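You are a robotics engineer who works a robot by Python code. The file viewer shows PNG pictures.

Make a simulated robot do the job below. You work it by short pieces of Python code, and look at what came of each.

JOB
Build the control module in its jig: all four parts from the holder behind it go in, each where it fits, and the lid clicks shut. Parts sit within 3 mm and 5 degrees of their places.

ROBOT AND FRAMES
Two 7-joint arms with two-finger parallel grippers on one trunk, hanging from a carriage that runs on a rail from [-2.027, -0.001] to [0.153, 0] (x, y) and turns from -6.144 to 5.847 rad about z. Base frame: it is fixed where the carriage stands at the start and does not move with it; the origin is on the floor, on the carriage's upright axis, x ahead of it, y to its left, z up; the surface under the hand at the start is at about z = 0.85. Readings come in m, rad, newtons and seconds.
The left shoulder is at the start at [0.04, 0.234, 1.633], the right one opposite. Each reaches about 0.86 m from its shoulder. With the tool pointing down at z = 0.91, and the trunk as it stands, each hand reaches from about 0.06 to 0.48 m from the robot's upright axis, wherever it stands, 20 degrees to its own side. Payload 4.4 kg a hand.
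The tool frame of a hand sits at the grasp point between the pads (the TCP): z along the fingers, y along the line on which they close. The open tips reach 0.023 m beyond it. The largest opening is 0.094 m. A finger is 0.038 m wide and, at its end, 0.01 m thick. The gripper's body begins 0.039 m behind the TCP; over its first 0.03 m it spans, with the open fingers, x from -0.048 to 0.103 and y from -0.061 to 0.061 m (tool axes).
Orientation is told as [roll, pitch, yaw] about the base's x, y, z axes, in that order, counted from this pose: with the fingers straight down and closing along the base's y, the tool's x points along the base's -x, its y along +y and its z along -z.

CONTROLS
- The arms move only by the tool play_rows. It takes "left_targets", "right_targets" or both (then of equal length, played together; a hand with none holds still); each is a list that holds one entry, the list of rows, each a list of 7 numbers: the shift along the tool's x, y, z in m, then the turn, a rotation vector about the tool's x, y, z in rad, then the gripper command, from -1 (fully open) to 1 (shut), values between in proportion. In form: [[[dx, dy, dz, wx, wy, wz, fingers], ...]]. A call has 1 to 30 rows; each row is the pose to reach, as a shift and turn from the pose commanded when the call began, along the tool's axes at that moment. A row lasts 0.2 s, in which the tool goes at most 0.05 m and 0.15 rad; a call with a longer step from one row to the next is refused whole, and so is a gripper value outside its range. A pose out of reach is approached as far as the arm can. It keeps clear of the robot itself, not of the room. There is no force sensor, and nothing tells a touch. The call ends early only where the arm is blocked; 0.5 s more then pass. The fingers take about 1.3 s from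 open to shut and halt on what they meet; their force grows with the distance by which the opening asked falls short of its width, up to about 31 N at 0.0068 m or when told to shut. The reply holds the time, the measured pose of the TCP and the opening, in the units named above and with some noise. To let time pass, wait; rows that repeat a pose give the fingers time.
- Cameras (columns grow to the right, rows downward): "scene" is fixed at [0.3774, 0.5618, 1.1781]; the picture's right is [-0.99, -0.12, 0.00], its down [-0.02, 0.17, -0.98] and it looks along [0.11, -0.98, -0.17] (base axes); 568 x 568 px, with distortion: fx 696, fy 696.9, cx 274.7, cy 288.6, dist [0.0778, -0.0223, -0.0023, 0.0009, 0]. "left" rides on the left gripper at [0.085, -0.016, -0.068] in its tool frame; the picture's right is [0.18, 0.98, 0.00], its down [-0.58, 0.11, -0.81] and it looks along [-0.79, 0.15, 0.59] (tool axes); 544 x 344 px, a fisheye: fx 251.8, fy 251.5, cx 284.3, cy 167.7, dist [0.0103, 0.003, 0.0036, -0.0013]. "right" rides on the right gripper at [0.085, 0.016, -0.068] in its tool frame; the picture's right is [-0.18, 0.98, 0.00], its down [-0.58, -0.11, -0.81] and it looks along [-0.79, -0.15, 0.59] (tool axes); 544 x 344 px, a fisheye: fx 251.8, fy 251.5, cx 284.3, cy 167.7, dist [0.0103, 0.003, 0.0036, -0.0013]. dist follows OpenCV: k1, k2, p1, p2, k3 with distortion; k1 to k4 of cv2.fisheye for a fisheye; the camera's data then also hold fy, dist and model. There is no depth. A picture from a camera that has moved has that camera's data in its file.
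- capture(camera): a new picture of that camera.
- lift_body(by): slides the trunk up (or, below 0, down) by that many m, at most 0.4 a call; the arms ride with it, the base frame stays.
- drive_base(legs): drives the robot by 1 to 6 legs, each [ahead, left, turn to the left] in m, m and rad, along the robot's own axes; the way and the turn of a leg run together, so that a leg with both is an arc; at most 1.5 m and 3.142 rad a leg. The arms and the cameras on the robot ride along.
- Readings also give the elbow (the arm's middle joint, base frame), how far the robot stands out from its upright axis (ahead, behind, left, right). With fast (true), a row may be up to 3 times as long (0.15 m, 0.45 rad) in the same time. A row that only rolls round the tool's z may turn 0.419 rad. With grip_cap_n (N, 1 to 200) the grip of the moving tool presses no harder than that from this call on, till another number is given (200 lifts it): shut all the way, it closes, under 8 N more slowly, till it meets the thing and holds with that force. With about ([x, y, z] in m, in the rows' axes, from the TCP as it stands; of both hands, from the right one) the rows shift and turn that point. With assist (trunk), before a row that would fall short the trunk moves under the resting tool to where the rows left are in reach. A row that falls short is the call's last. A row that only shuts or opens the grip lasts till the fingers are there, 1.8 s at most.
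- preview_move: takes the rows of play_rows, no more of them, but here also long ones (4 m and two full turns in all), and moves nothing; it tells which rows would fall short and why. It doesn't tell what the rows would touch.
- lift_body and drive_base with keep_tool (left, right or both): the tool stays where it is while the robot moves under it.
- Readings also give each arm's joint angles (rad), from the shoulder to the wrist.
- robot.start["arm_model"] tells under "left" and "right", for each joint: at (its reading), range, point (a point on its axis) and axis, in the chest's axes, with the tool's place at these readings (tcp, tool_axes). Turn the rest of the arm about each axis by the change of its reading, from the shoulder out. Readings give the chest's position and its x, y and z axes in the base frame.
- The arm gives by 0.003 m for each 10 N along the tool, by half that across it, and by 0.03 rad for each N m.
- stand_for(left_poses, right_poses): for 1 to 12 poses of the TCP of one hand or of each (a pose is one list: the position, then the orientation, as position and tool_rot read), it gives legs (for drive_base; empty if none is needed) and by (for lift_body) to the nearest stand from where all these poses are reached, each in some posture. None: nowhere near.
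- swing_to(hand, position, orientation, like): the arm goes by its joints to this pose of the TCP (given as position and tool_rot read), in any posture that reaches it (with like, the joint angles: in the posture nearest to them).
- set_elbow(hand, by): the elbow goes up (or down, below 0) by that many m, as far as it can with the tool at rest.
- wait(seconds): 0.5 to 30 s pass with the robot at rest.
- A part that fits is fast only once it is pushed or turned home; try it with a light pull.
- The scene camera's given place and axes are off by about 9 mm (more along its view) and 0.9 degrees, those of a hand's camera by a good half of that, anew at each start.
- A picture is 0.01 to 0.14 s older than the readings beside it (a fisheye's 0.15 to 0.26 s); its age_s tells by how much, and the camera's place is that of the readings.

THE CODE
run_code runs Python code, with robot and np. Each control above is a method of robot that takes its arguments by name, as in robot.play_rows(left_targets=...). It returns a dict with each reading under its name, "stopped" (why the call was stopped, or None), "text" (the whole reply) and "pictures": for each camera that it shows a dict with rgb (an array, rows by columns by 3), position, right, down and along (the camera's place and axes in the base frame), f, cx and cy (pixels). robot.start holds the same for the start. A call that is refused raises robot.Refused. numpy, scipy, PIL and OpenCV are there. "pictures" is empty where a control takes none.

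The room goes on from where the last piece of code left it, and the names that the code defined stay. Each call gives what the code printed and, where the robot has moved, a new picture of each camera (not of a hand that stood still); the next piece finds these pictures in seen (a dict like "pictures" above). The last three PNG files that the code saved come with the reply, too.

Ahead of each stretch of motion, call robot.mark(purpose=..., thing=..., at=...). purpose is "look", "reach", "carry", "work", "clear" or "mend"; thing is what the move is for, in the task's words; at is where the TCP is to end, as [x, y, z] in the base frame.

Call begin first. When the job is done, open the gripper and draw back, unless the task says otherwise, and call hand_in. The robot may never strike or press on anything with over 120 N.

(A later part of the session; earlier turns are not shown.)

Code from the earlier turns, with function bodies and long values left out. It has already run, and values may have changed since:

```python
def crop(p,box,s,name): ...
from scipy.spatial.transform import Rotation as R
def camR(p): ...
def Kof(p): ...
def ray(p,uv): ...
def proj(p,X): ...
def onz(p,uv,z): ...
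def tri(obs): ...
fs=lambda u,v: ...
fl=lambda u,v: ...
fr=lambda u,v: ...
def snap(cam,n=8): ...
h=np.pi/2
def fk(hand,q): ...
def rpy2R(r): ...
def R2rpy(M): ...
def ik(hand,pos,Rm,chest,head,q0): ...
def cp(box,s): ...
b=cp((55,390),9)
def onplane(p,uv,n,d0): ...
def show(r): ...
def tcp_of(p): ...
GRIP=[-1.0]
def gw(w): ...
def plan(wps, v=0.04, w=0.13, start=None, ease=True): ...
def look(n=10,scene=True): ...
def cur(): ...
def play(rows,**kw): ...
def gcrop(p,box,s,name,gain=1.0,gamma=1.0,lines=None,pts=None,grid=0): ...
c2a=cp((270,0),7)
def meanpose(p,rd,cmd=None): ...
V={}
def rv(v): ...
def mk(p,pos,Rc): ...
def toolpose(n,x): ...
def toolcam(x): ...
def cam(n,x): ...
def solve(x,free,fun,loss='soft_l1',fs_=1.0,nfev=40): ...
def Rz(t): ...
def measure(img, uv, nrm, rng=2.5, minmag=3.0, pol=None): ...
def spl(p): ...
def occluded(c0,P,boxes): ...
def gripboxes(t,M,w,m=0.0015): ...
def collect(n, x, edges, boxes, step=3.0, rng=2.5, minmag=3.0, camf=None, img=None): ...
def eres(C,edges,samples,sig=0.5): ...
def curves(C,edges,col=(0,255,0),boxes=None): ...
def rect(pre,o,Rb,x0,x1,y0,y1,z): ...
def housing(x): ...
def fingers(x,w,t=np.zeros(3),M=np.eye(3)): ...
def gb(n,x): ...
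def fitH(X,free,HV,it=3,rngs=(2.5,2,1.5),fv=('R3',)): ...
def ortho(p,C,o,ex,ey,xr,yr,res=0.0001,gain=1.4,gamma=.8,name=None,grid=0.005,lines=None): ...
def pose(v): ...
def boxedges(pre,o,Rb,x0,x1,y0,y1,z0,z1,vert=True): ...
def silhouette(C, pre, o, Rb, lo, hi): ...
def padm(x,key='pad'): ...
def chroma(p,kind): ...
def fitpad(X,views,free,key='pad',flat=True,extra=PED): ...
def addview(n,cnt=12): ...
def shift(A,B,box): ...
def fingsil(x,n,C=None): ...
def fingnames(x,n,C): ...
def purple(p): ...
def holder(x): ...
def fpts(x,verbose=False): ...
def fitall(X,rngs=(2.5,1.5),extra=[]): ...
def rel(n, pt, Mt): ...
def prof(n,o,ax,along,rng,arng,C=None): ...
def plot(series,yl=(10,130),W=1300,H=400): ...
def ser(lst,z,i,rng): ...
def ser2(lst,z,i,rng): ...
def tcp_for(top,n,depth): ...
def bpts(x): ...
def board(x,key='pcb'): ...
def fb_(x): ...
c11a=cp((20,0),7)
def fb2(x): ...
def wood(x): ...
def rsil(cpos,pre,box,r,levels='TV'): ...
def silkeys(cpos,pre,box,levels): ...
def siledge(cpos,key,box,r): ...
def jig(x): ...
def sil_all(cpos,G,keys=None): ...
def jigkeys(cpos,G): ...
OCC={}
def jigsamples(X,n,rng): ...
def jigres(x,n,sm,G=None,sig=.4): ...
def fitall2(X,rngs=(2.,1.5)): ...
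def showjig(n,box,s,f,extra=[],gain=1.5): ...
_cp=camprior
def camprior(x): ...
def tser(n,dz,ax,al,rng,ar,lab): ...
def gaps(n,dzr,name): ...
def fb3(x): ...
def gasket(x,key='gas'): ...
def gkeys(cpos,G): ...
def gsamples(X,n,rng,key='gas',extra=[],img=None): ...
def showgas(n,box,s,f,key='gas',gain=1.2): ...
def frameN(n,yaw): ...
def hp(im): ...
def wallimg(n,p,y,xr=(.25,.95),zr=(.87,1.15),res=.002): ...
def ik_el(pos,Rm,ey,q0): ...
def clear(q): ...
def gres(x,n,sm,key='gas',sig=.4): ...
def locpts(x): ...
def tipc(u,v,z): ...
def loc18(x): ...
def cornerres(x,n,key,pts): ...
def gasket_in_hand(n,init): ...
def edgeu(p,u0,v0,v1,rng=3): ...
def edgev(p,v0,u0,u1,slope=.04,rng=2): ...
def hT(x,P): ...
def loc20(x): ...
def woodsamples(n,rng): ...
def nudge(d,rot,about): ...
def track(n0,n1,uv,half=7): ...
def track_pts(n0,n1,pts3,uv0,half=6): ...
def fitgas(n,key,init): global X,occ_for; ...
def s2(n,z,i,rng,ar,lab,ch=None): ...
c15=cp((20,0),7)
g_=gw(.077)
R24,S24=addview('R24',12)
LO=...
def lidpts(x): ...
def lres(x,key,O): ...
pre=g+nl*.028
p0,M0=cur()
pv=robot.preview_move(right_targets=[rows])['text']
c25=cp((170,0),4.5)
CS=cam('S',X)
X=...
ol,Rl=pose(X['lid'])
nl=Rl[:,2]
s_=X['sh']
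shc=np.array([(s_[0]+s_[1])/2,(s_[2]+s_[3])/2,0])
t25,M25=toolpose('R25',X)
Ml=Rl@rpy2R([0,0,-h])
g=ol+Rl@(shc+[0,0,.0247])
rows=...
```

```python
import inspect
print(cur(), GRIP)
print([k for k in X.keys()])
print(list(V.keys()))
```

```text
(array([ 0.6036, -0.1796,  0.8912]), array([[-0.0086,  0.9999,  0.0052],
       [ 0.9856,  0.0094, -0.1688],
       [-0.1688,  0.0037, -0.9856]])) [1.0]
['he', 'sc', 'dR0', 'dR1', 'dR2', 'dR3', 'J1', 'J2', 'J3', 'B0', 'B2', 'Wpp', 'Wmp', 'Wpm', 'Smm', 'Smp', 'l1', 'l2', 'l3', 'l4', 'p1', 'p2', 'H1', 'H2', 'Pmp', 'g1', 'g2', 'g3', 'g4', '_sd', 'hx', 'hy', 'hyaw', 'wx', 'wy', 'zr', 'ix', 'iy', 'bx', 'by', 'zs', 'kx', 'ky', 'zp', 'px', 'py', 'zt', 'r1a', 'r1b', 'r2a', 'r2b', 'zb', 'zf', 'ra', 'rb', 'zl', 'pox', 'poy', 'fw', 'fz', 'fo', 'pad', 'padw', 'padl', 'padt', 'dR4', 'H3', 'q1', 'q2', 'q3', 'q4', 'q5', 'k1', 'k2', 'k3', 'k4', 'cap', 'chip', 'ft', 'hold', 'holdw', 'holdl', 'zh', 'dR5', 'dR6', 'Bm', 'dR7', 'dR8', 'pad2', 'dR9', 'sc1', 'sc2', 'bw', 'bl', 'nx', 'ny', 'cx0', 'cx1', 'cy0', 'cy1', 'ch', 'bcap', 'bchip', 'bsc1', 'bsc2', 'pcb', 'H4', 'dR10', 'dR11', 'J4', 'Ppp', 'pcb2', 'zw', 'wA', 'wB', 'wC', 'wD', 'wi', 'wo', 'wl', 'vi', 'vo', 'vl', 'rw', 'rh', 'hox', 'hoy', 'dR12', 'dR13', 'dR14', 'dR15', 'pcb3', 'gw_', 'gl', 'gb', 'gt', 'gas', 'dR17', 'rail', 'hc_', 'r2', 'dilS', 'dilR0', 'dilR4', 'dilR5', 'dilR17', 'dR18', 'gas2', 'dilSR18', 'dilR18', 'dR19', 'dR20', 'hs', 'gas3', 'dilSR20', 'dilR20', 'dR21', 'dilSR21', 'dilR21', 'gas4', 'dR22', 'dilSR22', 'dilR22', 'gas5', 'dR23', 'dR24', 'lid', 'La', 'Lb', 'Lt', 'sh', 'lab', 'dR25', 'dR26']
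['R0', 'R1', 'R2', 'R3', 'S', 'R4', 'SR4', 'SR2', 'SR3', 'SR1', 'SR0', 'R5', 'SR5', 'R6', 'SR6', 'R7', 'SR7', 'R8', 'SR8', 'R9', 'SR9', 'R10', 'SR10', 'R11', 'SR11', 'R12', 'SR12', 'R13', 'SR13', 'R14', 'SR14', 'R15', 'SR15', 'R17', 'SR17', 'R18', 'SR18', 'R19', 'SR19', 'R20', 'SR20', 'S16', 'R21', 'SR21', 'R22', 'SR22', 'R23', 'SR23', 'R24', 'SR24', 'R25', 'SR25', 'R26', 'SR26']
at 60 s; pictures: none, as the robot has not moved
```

```python
gcrop(V['R26'],(0,0,544,344),2.4,'a.png',gamma=.8)
gcrop(V['SR26'],(0,380,260,568),5,'b.png',gamma=.8)
gcrop(V['R26'],(170,0,460,170),4.5,'c.png',gamma=.8)
print(X['lid'],X['La'],X['Lb'],X['Lt'],X['sh'],X['lab'])
print(X['dR26'],X['dR25'],X['he'],X['sc'],X['hs'])
print(LO)
print(X['hx'],X['hy'],X['hyaw'],X['gas5'],X['gw_'],X['gl'],X['gt'])
print(OCC.keys(), OCC.get('R22'))
```

```text
[ 0.6343 -0.1748  0.8657 -0.1652 -0.0016  0.0104] 0.04938625885331646 0.03334475439955444 0.010194874297108832 [-0.0415 -0.0214 -0.0272  0.0098  0.0109] [ 0.0029  0.0339 -0.026   0.0252]
[0. 0. 0. 0. 0. 0.] [-0.0003 -0.001   0.0001  0.0025  0.0057 -0.001 ] [-0.0082  0.0061  0.0013  0.0011  0.0012  0.0058] [-0.     -0.0027 -0.0002  0.009   0.0018  0.0008] [-0.0004  0.0002 -0.002 ]
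{'R15': {'mm': (35.0, 28.857142857142858), 'pm': (120.28571428571429, 139.57142857142858), 'pp': (198.14285714285714, 109.28571428571429), 'smm': (37.42857142857143, 42.0), 'spm': (57.0, 68.42857142857143), 'spp': (102.71428571428571, 37.857142857142854), 'smp': (83.14285714285714, 5.571428571428571), 'l1': (89.0, 88.42857142857143), 'l2': (153.42857142857142, 54.0), 'l3': (177.14285714285714, 94.85714285714286), 'l4': (115.28571428571429, 122.0)}, 'R11': {'mm': (41.285714285714285, 19.571428571428573), 'pm': (124.14285714285714, 132.14285714285714), 'pp': (203.85714285714286, 101.71428571428571), 'smm': (44.14285714285714, 32.42857142857143), 'spm': (62.714285714285715, 59.57142857142857), 'spp': (109.85714285714286, 28.142857142857142), 'l1': (94.0, 80.0), 'l2': (159.57142857142858, 45.142857142857146), 'l3': (182.42857142857142, 87.0), 'l4': (119.85714285714286, 114.14285714285714)}, 'S': {'mm': (174.55555555555554, 436.0), 'pm': (92.66666666666666, 433.44444444444446), 'mp': (159.77777777777777, 468.22222222222223), 'bmp': (160.33333333333331, 476.0), 'smm': (166.11111111111111, 430.0), 'spm': (149.22222222222223, 429.44444444444446), 'spp': (139.77777777777777, 446.44444444444446), 'smp': (158.11111111111111, 446.77777777777777), 'fpp': (140.33333333333331, 455.1111111111111), 'fmp': (158.77777777777777, 455.6666666666667), 'l1': (128.77777777777777, 437.44444444444446), 'l2': (115.55555555555556, 461.77777777777777), 'l3': (88.22222222222223, 460.77777777777777), 'l4': (103.55555555555556, 436.55555555555554)}, 'R2': {'pm': (282.7142857142857, 85.0), 'mp': (356.7142857142857, 17.857142857142858), 'l1': (295.7142857142857, 52.42857142857143), 'l2': (338.7142857142857, 56.285714285714285), 'l3': (331.42857142857144, 78.14285714285714), 'l4': (291.42857142857144, 75.57142857142857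)}, 'R25': {'mp': (216.94444444444446, 18.055555555555557), 'mm': (252.27777777777777, 116.72222222222223), 'pm': (407.3888888888889, 98.94444444444444), 'smp': (243.38888888888889, 65.38888888888889), 'spp': (283.3888888888889, 58.27777777777778), 'smm': (260.27777777777777, 119.16666666666667), 'spm': (294.72222222222223, 114.5), 'l1': (334.5, 96.27777777777777), 'l2': (328.05555555555554, 14.5), 'l3': (390.05555555555554, 10.055555555555555), 'l4': (384.94444444444446, 91.61111111111111)}}
0.6632 -0.06 -0.002 [ 0.6628 -0.0595  0.8788  0.0095 -0.0192 -0.0128] 0.03422062025468467 0.05024093757091152 0.002583290812589215
dict_keys(['R6', 'R7', 'R8', 'R11', 'R20', 'R21', 'R22']) [(array([ 0.6625, -0.0601,  0.8781]), array([[ 1.    ,  0.0049, -0.0074],
       [-0.0049,  1.    ,  0.0013],
       [ 0.0074, -0.0012,  1.    ]]), array([ 0.0287, -0.0517, -0.0041]), array([0.0357, 0.0517, 0.0015])), (array([ 0.6625, -0.0601,  0.8781]), array([[ 1.    ,  0.0049, -0.0074],
       [-0.0049,  1.    ,  0.0013],
       [ 0.0074, -0.0012,  1.    ]]), array([-0.0357, -0.0517, -0.0041]), array([-0.0287,  0.0517,  0.0015])), (array([ 0.6625, -0.0601,  0.8781]), array([[ 1.    ,  0.0049, -0.0074],
       [-0.0049,  1.    ,  0.0013],
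       [ 0.0074, -0.0012,  1.    ]]), array([-0.0357,  0.0448, -0.0041]), array([0.0357, 0.0517, 0.0015])), (array([ 0.6625, -0.0601,  0.8781]), array([[ 1.    ,  0.0049, -0.0074],
       [-0.0049,  1.    ,  0.0013],
       [ 0.0074, -0.0012,  1.    ]]), array([-0.0357, -0.0517, -0.0041]), array([ 0.0357, -0.0448,  0.0015]))]
at 60 s; pictures: a.png, b.png, c.png
```

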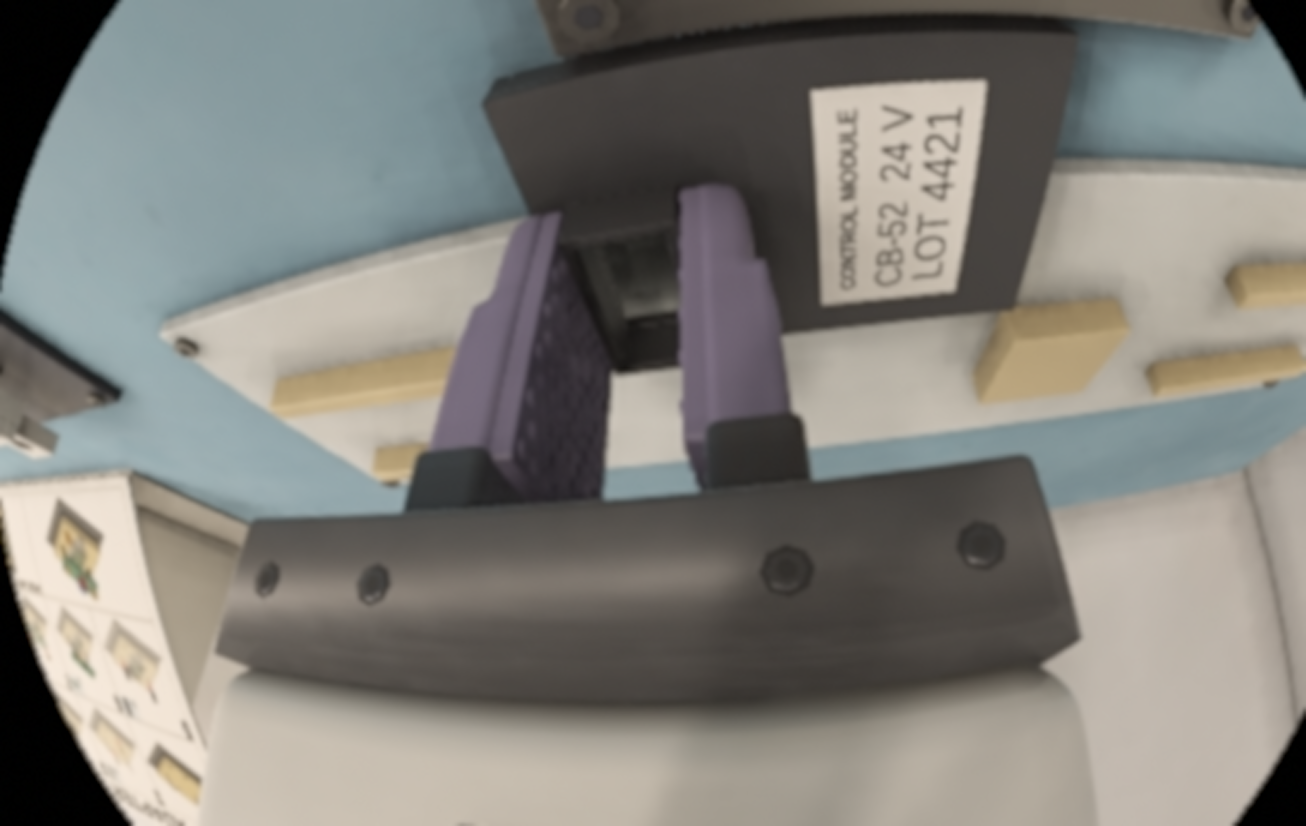

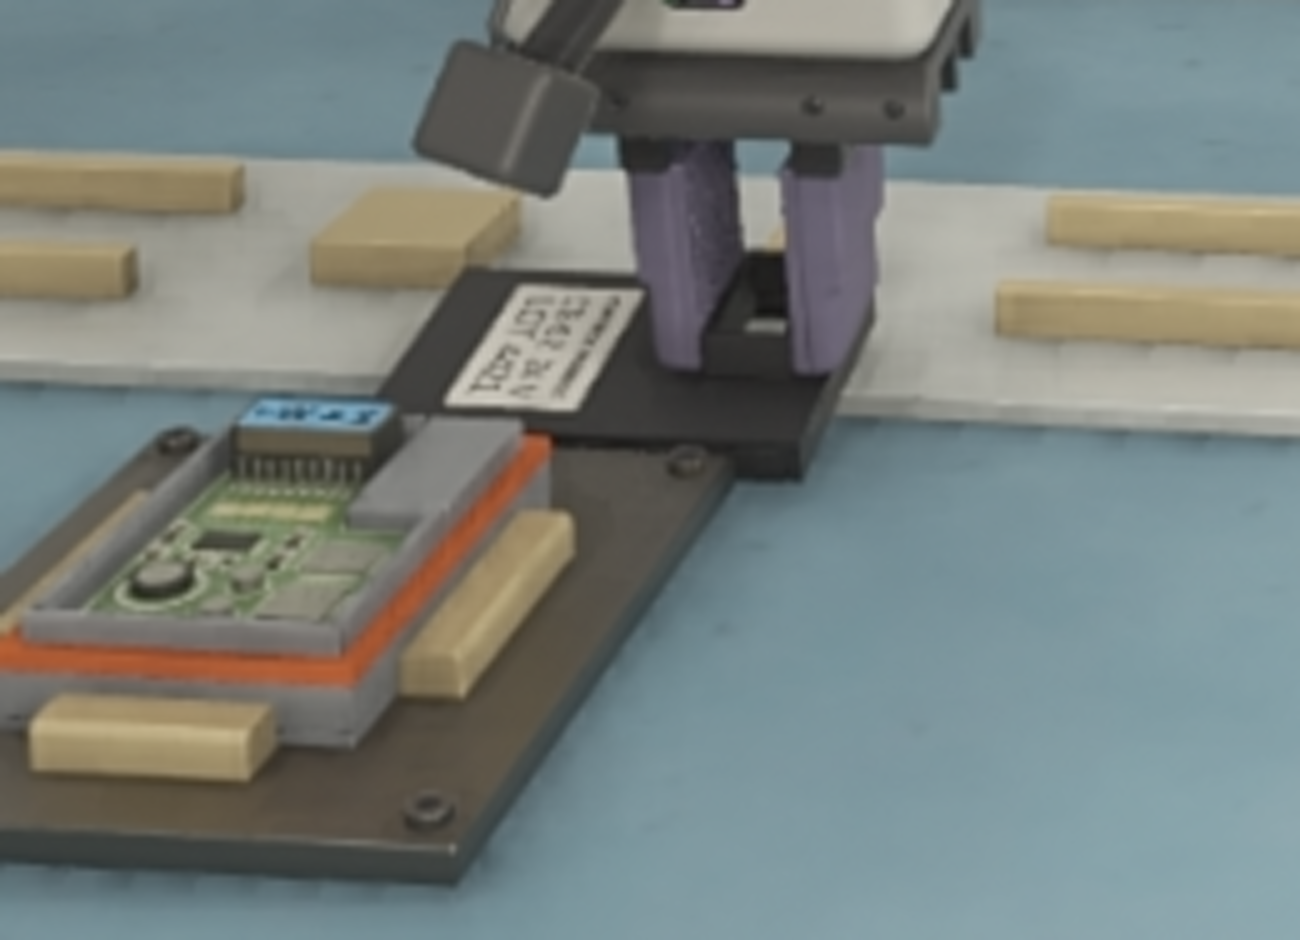

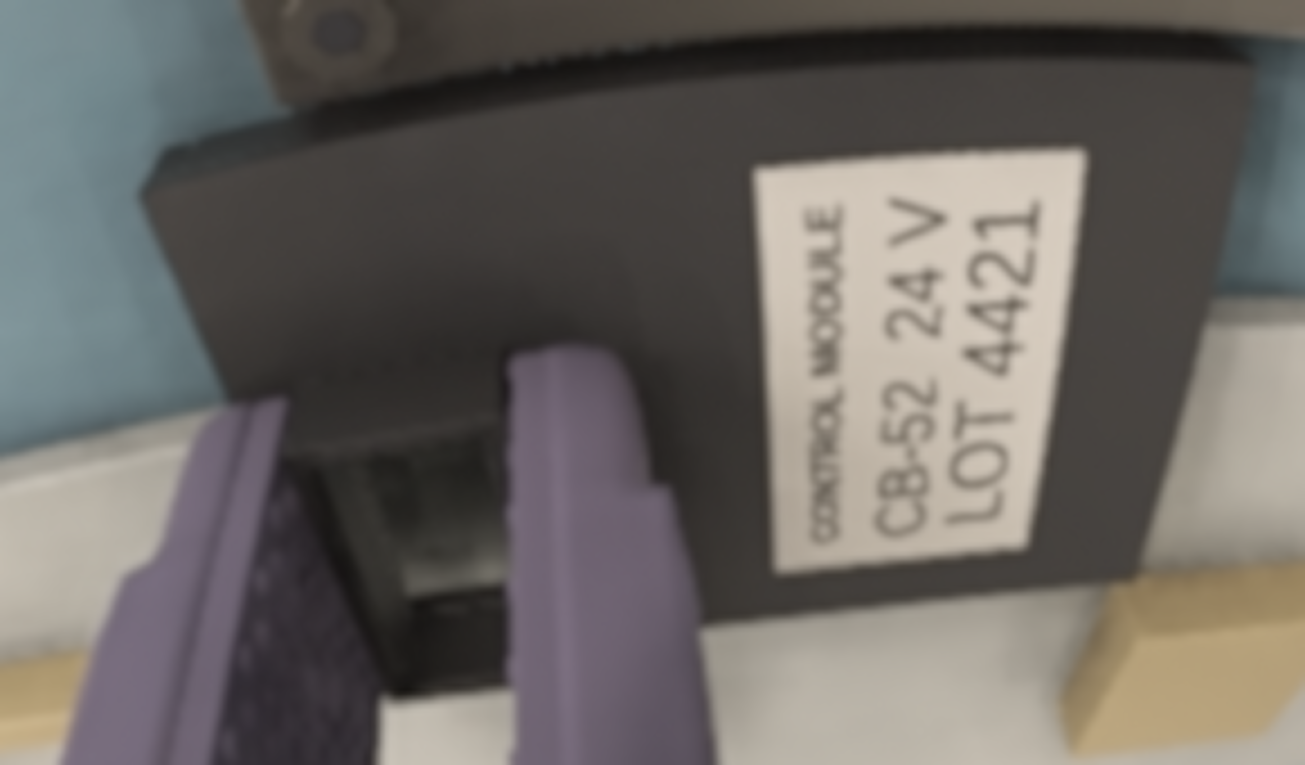

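```python
p0,M0=cur()
Mt=rpy2R([0,0,-0.004])
Mmid=rpy2R([0,-0.05,-1.25])
pH=np.array([0.6715,-0.0913,0.927])
rows=plan([(p0+[0,0,0.022],M0,None,0.011),(p0+[0.008,0.012,0.05],Mmid,None),(pH+[-0.006,-0.008,0.014],rpy2R([0,0,-0.15]),None),(pH,Mt,None,0.008)])
print(len(rows)); print(np.round(rows,4))
pv=robot.preview_move(right_targets=[[list(map(float,r)) for r in rows]]); print(pv['text'][:600])
```

```text
17
[[-0.0009  0.     -0.0051 -0.      0.     -0.      1.    ]
 [-0.0026  0.0001 -0.0154 -0.      0.     -0.      1.    ]
 [-0.0027  0.0013 -0.026  -0.0044  0.0173 -0.0451  1.    ]
 [-0.0001  0.0043 -0.0369 -0.0157  0.0614 -0.1597  1.    ]
 [ 0.0025  0.0074 -0.0479 -0.027   0.1055 -0.2744  1.    ]
 [ 0.0085  0.0125 -0.0521 -0.0372  0.1219 -0.3949  1.    ]
 [ 0.016   0.0186 -0.0534 -0.0469  0.1255 -0.5179  1.    ]
 [ 0.0235  0.0247 -0.0546 -0.0566  0.1289 -0.6409  1.    ]
 [ 0.031   0.0308 -0.0558 -0.0663  0.132  -0.7639  1.    ]
 [ 0.0385  0.0369 -0.0571 -0.0759  0.1347 -0.887   1.    ]
 [ 0.046   0.043  -0.0583 -0.0856  0.1372 -1.01    1.    ]
 [ 0.0535  0.0491 -0.0596 -0.0952  0.1394 -1.1331  1.    ]
 [ 0.061   0.0552 -0.0608 -0.1048  0.1412 -1.2562  1.    ]
 [ 0.0685  0.0614 -0.0621 -0.1144  0.1428 -1.3793  1.    ]
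 [ 0.0737  0.0648 -0.0581 -0.1209  0.141  -1.4573  1.    ]
 [ 0.0782  0.0675 -0.0526 -0.1264  0.1382 -1.5215  1.    ]
 [ 0.0804  0.0688 -0.0499 -0.1292  0.1367 -1.5537  1.    ]]
every row is in reach
at 60 s; pictures: scene
```

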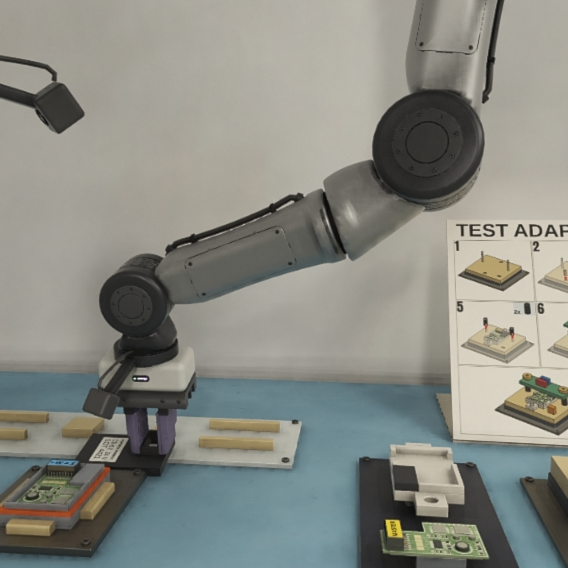

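```python
robot.mark(purpose="carry",thing="lid",at=[0.6715,-0.0913,0.907])
r=play(rows,grip_cap_n=25)
print(r['stopped'] if isinstance(r,dict) else r)
addview('R27',8)
gcrop(V['R27'],(170,0,460,170),4.5,'a.png',gamma=.8)
gcrop(V['SR27'],(0,400,150,560),8,'b.png',gamma=.8)
print(V['R27']['t0'],R2rpy(V['R27']['M0']),cur()[0])
```

```text
stopped None | t 64.2 | pos [0.6728, -0.091, 0.9278] rot [-0.003, 0.0, -0.004] w 0.0199 | elbow [0.3802, -0.1877, 1.2044] q [0.229, 0.049, 0.002, 1.073, 0.047, -1.304, 0.323]
cmd [ 0.6715 -0.0913  0.927 ] [-0.     0.    -0.004] | read-cmd mm [1.3 0.3 0.8] cam-cmd mm [nan nan nan] chest [0.1513, -0.0, 1.5626]
None
tcp [ 0.6723 -0.089   0.9289] [-0.0003  0.0019 -0.0022]
R27 mean-cmd mm [1.1 1.3 1.4] rot mrad [-1.7  0.9  0.9]
[ 0.6726 -0.09    0.9284] [-0.0017  0.0009 -0.0031] [ 0.6715 -0.0913  0.927 ]
at 64 s; pictures: scene, right, a.png, b.png
```

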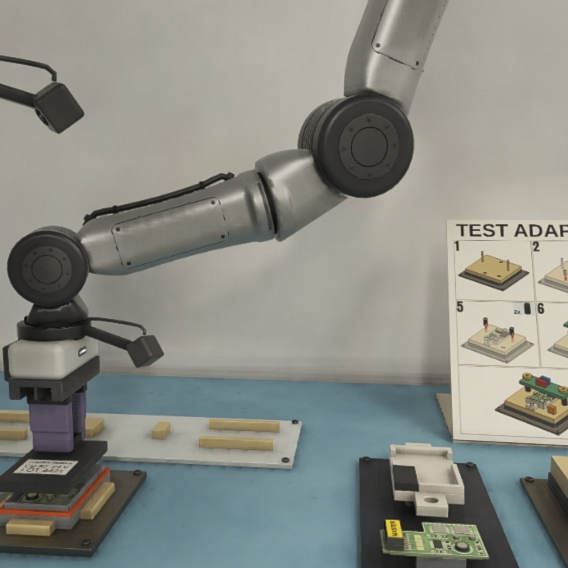

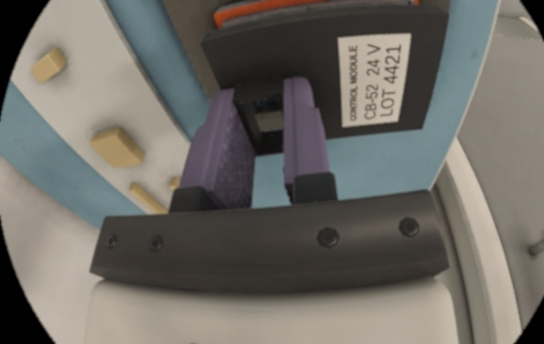

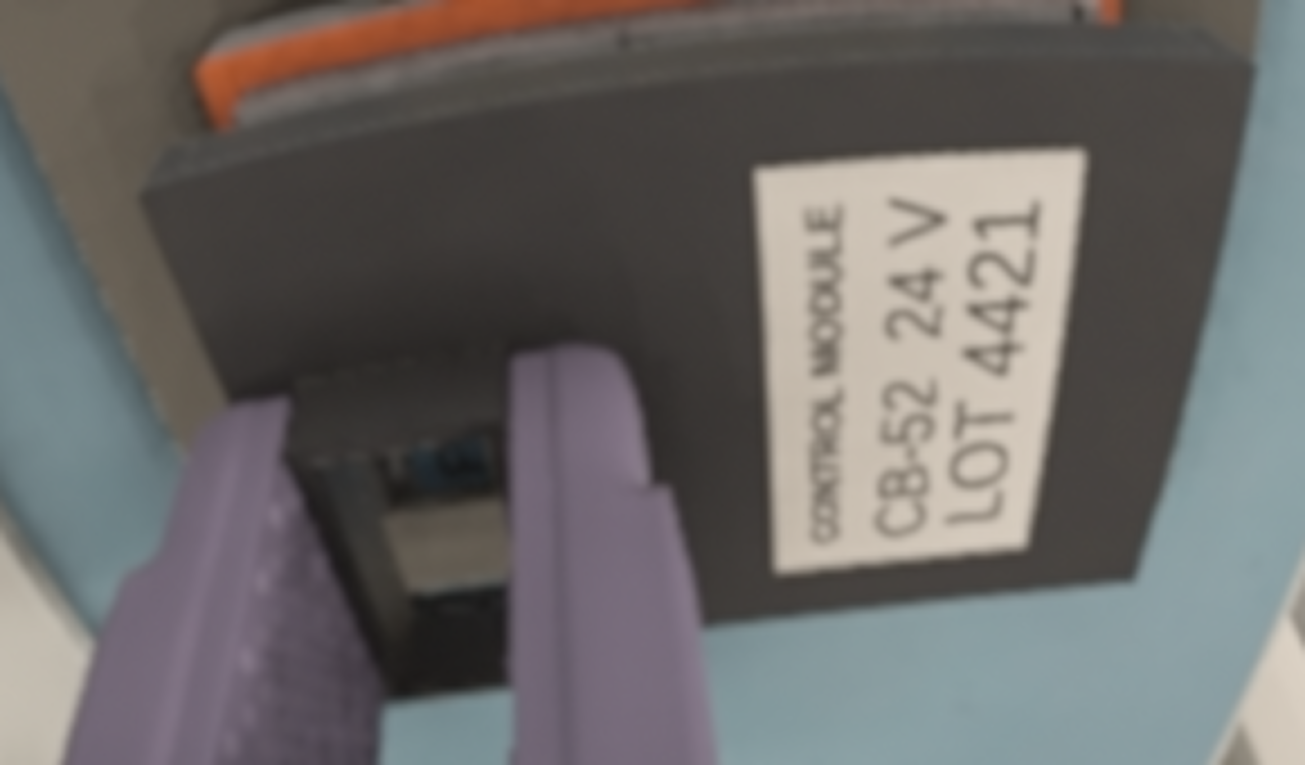

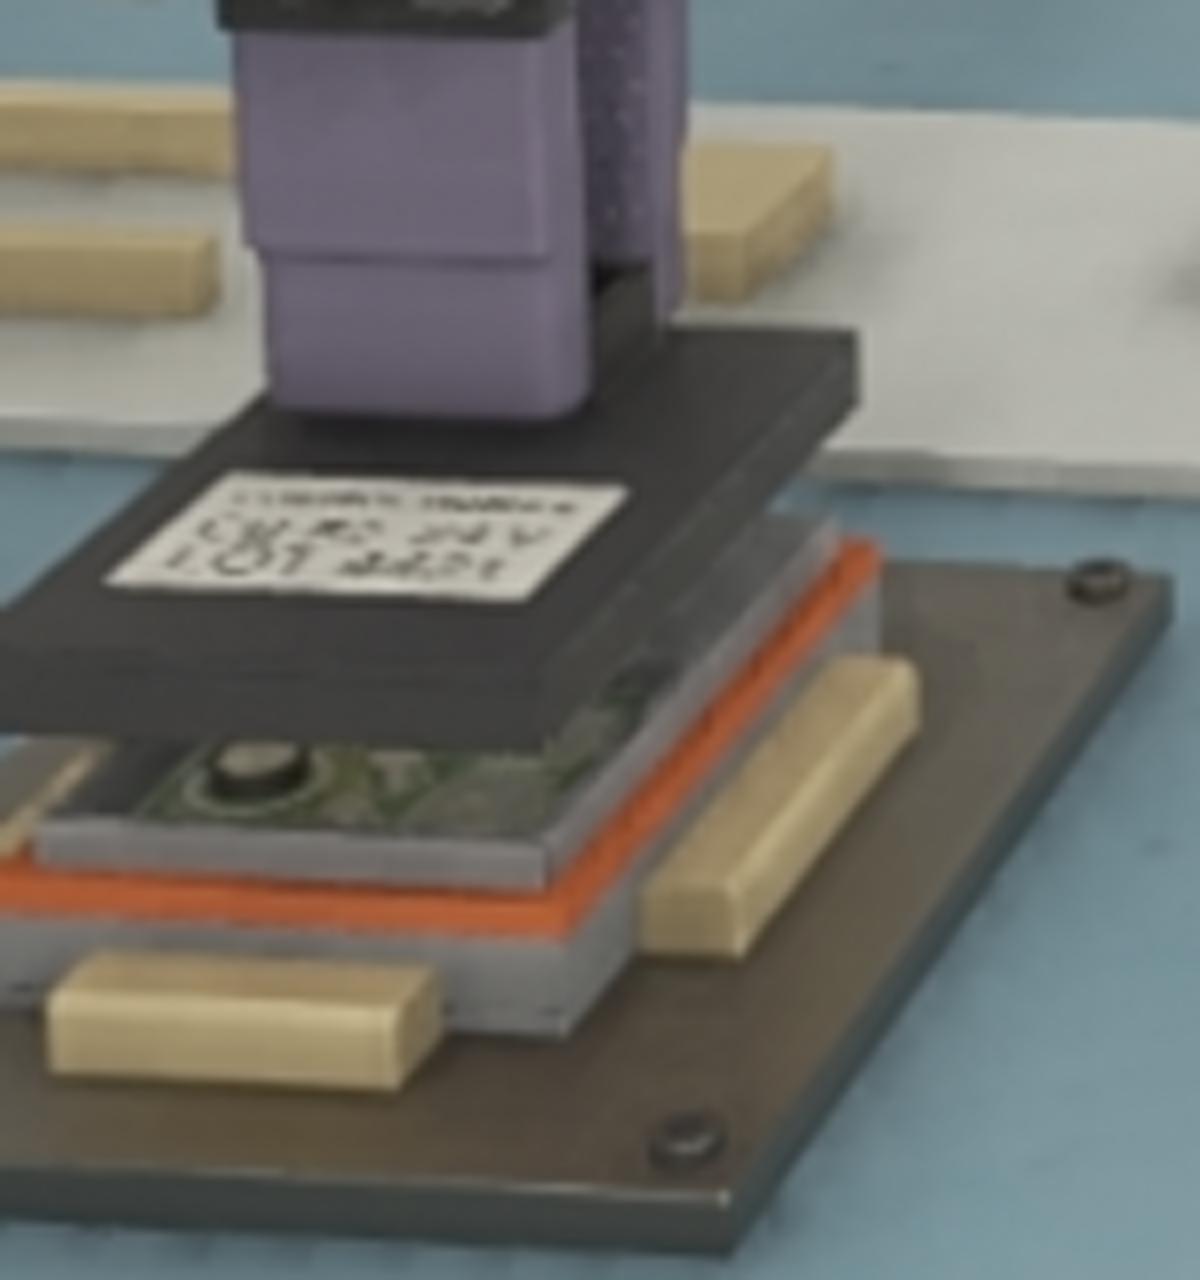

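```python
gcrop(V['SR27'],(0,430,125,550),10,'a.png',gain=1.6,gamma=.8)
gcrop(V['R27'],(185,0,315,80),10,'b.png',gain=1.5,gamma=.8)
gcrop(V['R27'],(330,0,460,80),10,'c.png',gain=1.3,gamma=.8)
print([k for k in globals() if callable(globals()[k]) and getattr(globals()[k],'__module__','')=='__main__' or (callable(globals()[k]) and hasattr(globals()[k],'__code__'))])
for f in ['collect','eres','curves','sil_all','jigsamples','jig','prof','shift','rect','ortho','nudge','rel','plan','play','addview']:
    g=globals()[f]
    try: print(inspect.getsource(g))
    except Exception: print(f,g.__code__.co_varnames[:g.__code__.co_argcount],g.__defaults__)
```

```text
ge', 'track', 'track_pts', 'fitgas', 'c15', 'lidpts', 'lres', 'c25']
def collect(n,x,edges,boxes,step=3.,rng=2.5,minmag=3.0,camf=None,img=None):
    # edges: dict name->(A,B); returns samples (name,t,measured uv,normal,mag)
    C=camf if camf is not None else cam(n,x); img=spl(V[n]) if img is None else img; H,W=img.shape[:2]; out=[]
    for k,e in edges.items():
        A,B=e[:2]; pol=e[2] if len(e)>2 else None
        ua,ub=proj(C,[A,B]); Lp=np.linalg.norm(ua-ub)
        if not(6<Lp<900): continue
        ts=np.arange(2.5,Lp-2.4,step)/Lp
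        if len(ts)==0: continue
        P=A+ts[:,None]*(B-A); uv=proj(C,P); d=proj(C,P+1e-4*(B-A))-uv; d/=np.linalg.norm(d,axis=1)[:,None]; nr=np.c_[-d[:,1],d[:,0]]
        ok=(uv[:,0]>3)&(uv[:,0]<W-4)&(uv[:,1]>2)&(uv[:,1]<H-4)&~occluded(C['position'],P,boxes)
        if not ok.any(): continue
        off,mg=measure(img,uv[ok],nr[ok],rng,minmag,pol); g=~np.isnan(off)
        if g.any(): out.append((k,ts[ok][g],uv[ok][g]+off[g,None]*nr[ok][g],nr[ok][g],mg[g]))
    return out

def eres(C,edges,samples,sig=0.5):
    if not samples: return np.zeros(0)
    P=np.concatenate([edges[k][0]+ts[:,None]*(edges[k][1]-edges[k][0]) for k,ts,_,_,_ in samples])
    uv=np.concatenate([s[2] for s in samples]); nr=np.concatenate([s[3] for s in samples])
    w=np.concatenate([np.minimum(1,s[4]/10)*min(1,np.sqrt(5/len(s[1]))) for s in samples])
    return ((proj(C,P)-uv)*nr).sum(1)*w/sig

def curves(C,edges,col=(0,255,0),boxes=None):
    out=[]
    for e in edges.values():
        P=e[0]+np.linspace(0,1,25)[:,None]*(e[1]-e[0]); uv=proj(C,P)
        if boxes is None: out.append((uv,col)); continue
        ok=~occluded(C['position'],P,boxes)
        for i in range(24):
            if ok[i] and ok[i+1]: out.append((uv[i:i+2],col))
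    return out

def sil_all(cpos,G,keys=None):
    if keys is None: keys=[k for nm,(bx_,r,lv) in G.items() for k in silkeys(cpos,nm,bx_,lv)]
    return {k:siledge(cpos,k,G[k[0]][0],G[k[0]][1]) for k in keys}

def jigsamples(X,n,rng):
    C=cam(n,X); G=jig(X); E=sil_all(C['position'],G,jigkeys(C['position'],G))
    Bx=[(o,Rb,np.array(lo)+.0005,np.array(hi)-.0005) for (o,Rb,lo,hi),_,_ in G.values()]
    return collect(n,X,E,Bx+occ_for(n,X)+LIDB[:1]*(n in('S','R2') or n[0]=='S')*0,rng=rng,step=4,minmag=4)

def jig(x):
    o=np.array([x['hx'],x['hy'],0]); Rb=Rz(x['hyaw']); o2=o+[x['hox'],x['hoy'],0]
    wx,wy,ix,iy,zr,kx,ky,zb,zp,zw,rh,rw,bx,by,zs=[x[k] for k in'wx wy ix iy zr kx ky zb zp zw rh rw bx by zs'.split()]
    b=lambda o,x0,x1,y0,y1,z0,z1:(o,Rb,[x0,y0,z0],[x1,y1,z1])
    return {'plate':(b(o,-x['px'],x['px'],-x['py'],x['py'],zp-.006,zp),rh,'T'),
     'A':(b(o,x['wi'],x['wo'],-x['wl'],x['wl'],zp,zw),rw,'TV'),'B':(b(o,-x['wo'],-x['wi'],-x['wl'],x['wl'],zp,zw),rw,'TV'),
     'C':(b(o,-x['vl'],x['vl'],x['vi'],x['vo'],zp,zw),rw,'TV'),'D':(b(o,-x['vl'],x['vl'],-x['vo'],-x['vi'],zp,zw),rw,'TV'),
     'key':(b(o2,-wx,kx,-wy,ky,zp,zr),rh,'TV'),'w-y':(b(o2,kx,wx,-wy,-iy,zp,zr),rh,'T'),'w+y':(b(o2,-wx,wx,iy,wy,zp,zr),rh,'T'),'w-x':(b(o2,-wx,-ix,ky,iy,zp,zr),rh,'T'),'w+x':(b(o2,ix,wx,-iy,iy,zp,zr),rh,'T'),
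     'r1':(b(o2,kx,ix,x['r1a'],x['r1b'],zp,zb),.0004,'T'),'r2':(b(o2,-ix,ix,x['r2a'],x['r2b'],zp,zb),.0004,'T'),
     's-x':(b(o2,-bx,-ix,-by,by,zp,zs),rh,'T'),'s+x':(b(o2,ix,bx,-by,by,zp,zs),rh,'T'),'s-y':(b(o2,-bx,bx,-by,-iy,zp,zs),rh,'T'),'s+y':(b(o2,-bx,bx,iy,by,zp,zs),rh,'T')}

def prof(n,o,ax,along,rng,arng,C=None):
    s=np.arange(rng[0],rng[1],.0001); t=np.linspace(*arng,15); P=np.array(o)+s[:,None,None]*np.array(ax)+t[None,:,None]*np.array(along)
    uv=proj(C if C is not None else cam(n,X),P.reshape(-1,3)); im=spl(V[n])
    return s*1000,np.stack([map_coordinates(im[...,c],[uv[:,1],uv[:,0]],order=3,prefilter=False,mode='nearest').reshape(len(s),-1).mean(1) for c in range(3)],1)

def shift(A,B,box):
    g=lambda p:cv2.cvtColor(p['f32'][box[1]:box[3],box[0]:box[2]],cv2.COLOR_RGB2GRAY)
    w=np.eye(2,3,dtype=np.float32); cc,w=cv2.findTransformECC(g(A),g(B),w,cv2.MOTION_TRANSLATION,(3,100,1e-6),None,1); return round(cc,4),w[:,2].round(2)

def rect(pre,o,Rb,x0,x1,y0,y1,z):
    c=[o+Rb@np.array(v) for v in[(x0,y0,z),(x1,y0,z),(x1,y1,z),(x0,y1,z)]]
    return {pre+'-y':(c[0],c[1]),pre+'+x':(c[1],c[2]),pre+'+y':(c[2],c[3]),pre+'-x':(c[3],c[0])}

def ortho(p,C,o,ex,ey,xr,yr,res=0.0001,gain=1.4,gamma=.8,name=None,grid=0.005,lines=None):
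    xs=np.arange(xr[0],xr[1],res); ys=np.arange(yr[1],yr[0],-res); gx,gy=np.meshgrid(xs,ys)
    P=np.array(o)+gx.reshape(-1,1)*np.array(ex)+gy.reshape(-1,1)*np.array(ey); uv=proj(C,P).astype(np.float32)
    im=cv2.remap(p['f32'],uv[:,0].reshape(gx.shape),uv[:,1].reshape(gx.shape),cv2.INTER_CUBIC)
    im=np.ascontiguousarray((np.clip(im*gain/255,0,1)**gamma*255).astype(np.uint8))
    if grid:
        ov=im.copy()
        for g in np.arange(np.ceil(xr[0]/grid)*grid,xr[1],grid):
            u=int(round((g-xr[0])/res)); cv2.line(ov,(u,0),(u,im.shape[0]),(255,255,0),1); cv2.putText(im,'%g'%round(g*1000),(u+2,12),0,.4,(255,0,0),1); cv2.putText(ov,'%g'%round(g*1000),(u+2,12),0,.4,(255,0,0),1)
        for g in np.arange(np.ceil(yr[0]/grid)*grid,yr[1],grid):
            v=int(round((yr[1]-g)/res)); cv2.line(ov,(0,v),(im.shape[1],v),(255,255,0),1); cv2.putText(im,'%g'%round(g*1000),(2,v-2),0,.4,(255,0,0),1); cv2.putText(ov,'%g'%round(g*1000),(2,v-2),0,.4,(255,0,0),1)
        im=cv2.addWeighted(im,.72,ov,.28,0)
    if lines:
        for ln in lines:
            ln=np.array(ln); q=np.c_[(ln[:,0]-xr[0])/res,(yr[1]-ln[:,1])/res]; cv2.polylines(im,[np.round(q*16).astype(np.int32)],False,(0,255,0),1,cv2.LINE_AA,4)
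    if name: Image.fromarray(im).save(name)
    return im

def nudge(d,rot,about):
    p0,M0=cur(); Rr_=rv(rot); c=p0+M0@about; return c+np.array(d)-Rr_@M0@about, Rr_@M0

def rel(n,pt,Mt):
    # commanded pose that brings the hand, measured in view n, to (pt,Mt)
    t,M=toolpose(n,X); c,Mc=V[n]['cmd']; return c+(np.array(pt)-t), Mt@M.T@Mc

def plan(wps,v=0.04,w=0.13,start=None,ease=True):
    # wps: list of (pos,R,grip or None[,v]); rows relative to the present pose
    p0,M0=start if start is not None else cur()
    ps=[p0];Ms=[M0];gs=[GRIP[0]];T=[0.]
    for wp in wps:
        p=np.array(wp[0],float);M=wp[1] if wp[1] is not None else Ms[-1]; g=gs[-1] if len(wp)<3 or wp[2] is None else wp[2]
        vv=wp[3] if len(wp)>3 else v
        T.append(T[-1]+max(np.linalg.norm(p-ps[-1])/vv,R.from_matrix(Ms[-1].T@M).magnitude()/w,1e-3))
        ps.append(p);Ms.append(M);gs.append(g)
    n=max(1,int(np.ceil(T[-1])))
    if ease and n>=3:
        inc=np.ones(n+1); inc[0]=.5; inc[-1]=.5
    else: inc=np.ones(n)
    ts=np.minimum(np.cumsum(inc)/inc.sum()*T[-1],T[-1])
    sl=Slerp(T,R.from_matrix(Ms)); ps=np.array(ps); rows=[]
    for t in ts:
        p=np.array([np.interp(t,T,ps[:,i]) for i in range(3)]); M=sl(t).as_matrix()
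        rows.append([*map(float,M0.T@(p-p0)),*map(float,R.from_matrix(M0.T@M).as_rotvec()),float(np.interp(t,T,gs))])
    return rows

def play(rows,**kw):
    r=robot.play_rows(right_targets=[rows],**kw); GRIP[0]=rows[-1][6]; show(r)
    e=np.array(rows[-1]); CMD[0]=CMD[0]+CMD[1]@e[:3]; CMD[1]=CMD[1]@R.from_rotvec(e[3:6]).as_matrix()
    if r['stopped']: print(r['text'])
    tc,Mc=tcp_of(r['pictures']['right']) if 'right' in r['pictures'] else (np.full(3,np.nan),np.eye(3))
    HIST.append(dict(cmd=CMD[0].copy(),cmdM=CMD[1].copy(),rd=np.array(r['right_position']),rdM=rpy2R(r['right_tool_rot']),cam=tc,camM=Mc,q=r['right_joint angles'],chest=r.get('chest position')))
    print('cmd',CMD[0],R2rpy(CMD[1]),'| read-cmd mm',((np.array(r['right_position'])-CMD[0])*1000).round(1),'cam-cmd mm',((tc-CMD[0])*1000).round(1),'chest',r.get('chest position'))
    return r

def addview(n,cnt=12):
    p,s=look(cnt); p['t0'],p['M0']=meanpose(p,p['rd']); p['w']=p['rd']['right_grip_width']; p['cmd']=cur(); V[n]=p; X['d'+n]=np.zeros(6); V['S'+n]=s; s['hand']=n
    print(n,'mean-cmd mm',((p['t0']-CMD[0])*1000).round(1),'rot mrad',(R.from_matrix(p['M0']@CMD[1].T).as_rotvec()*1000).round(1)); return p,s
at 64 s; pictures: a.png, b.png, c.png
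```

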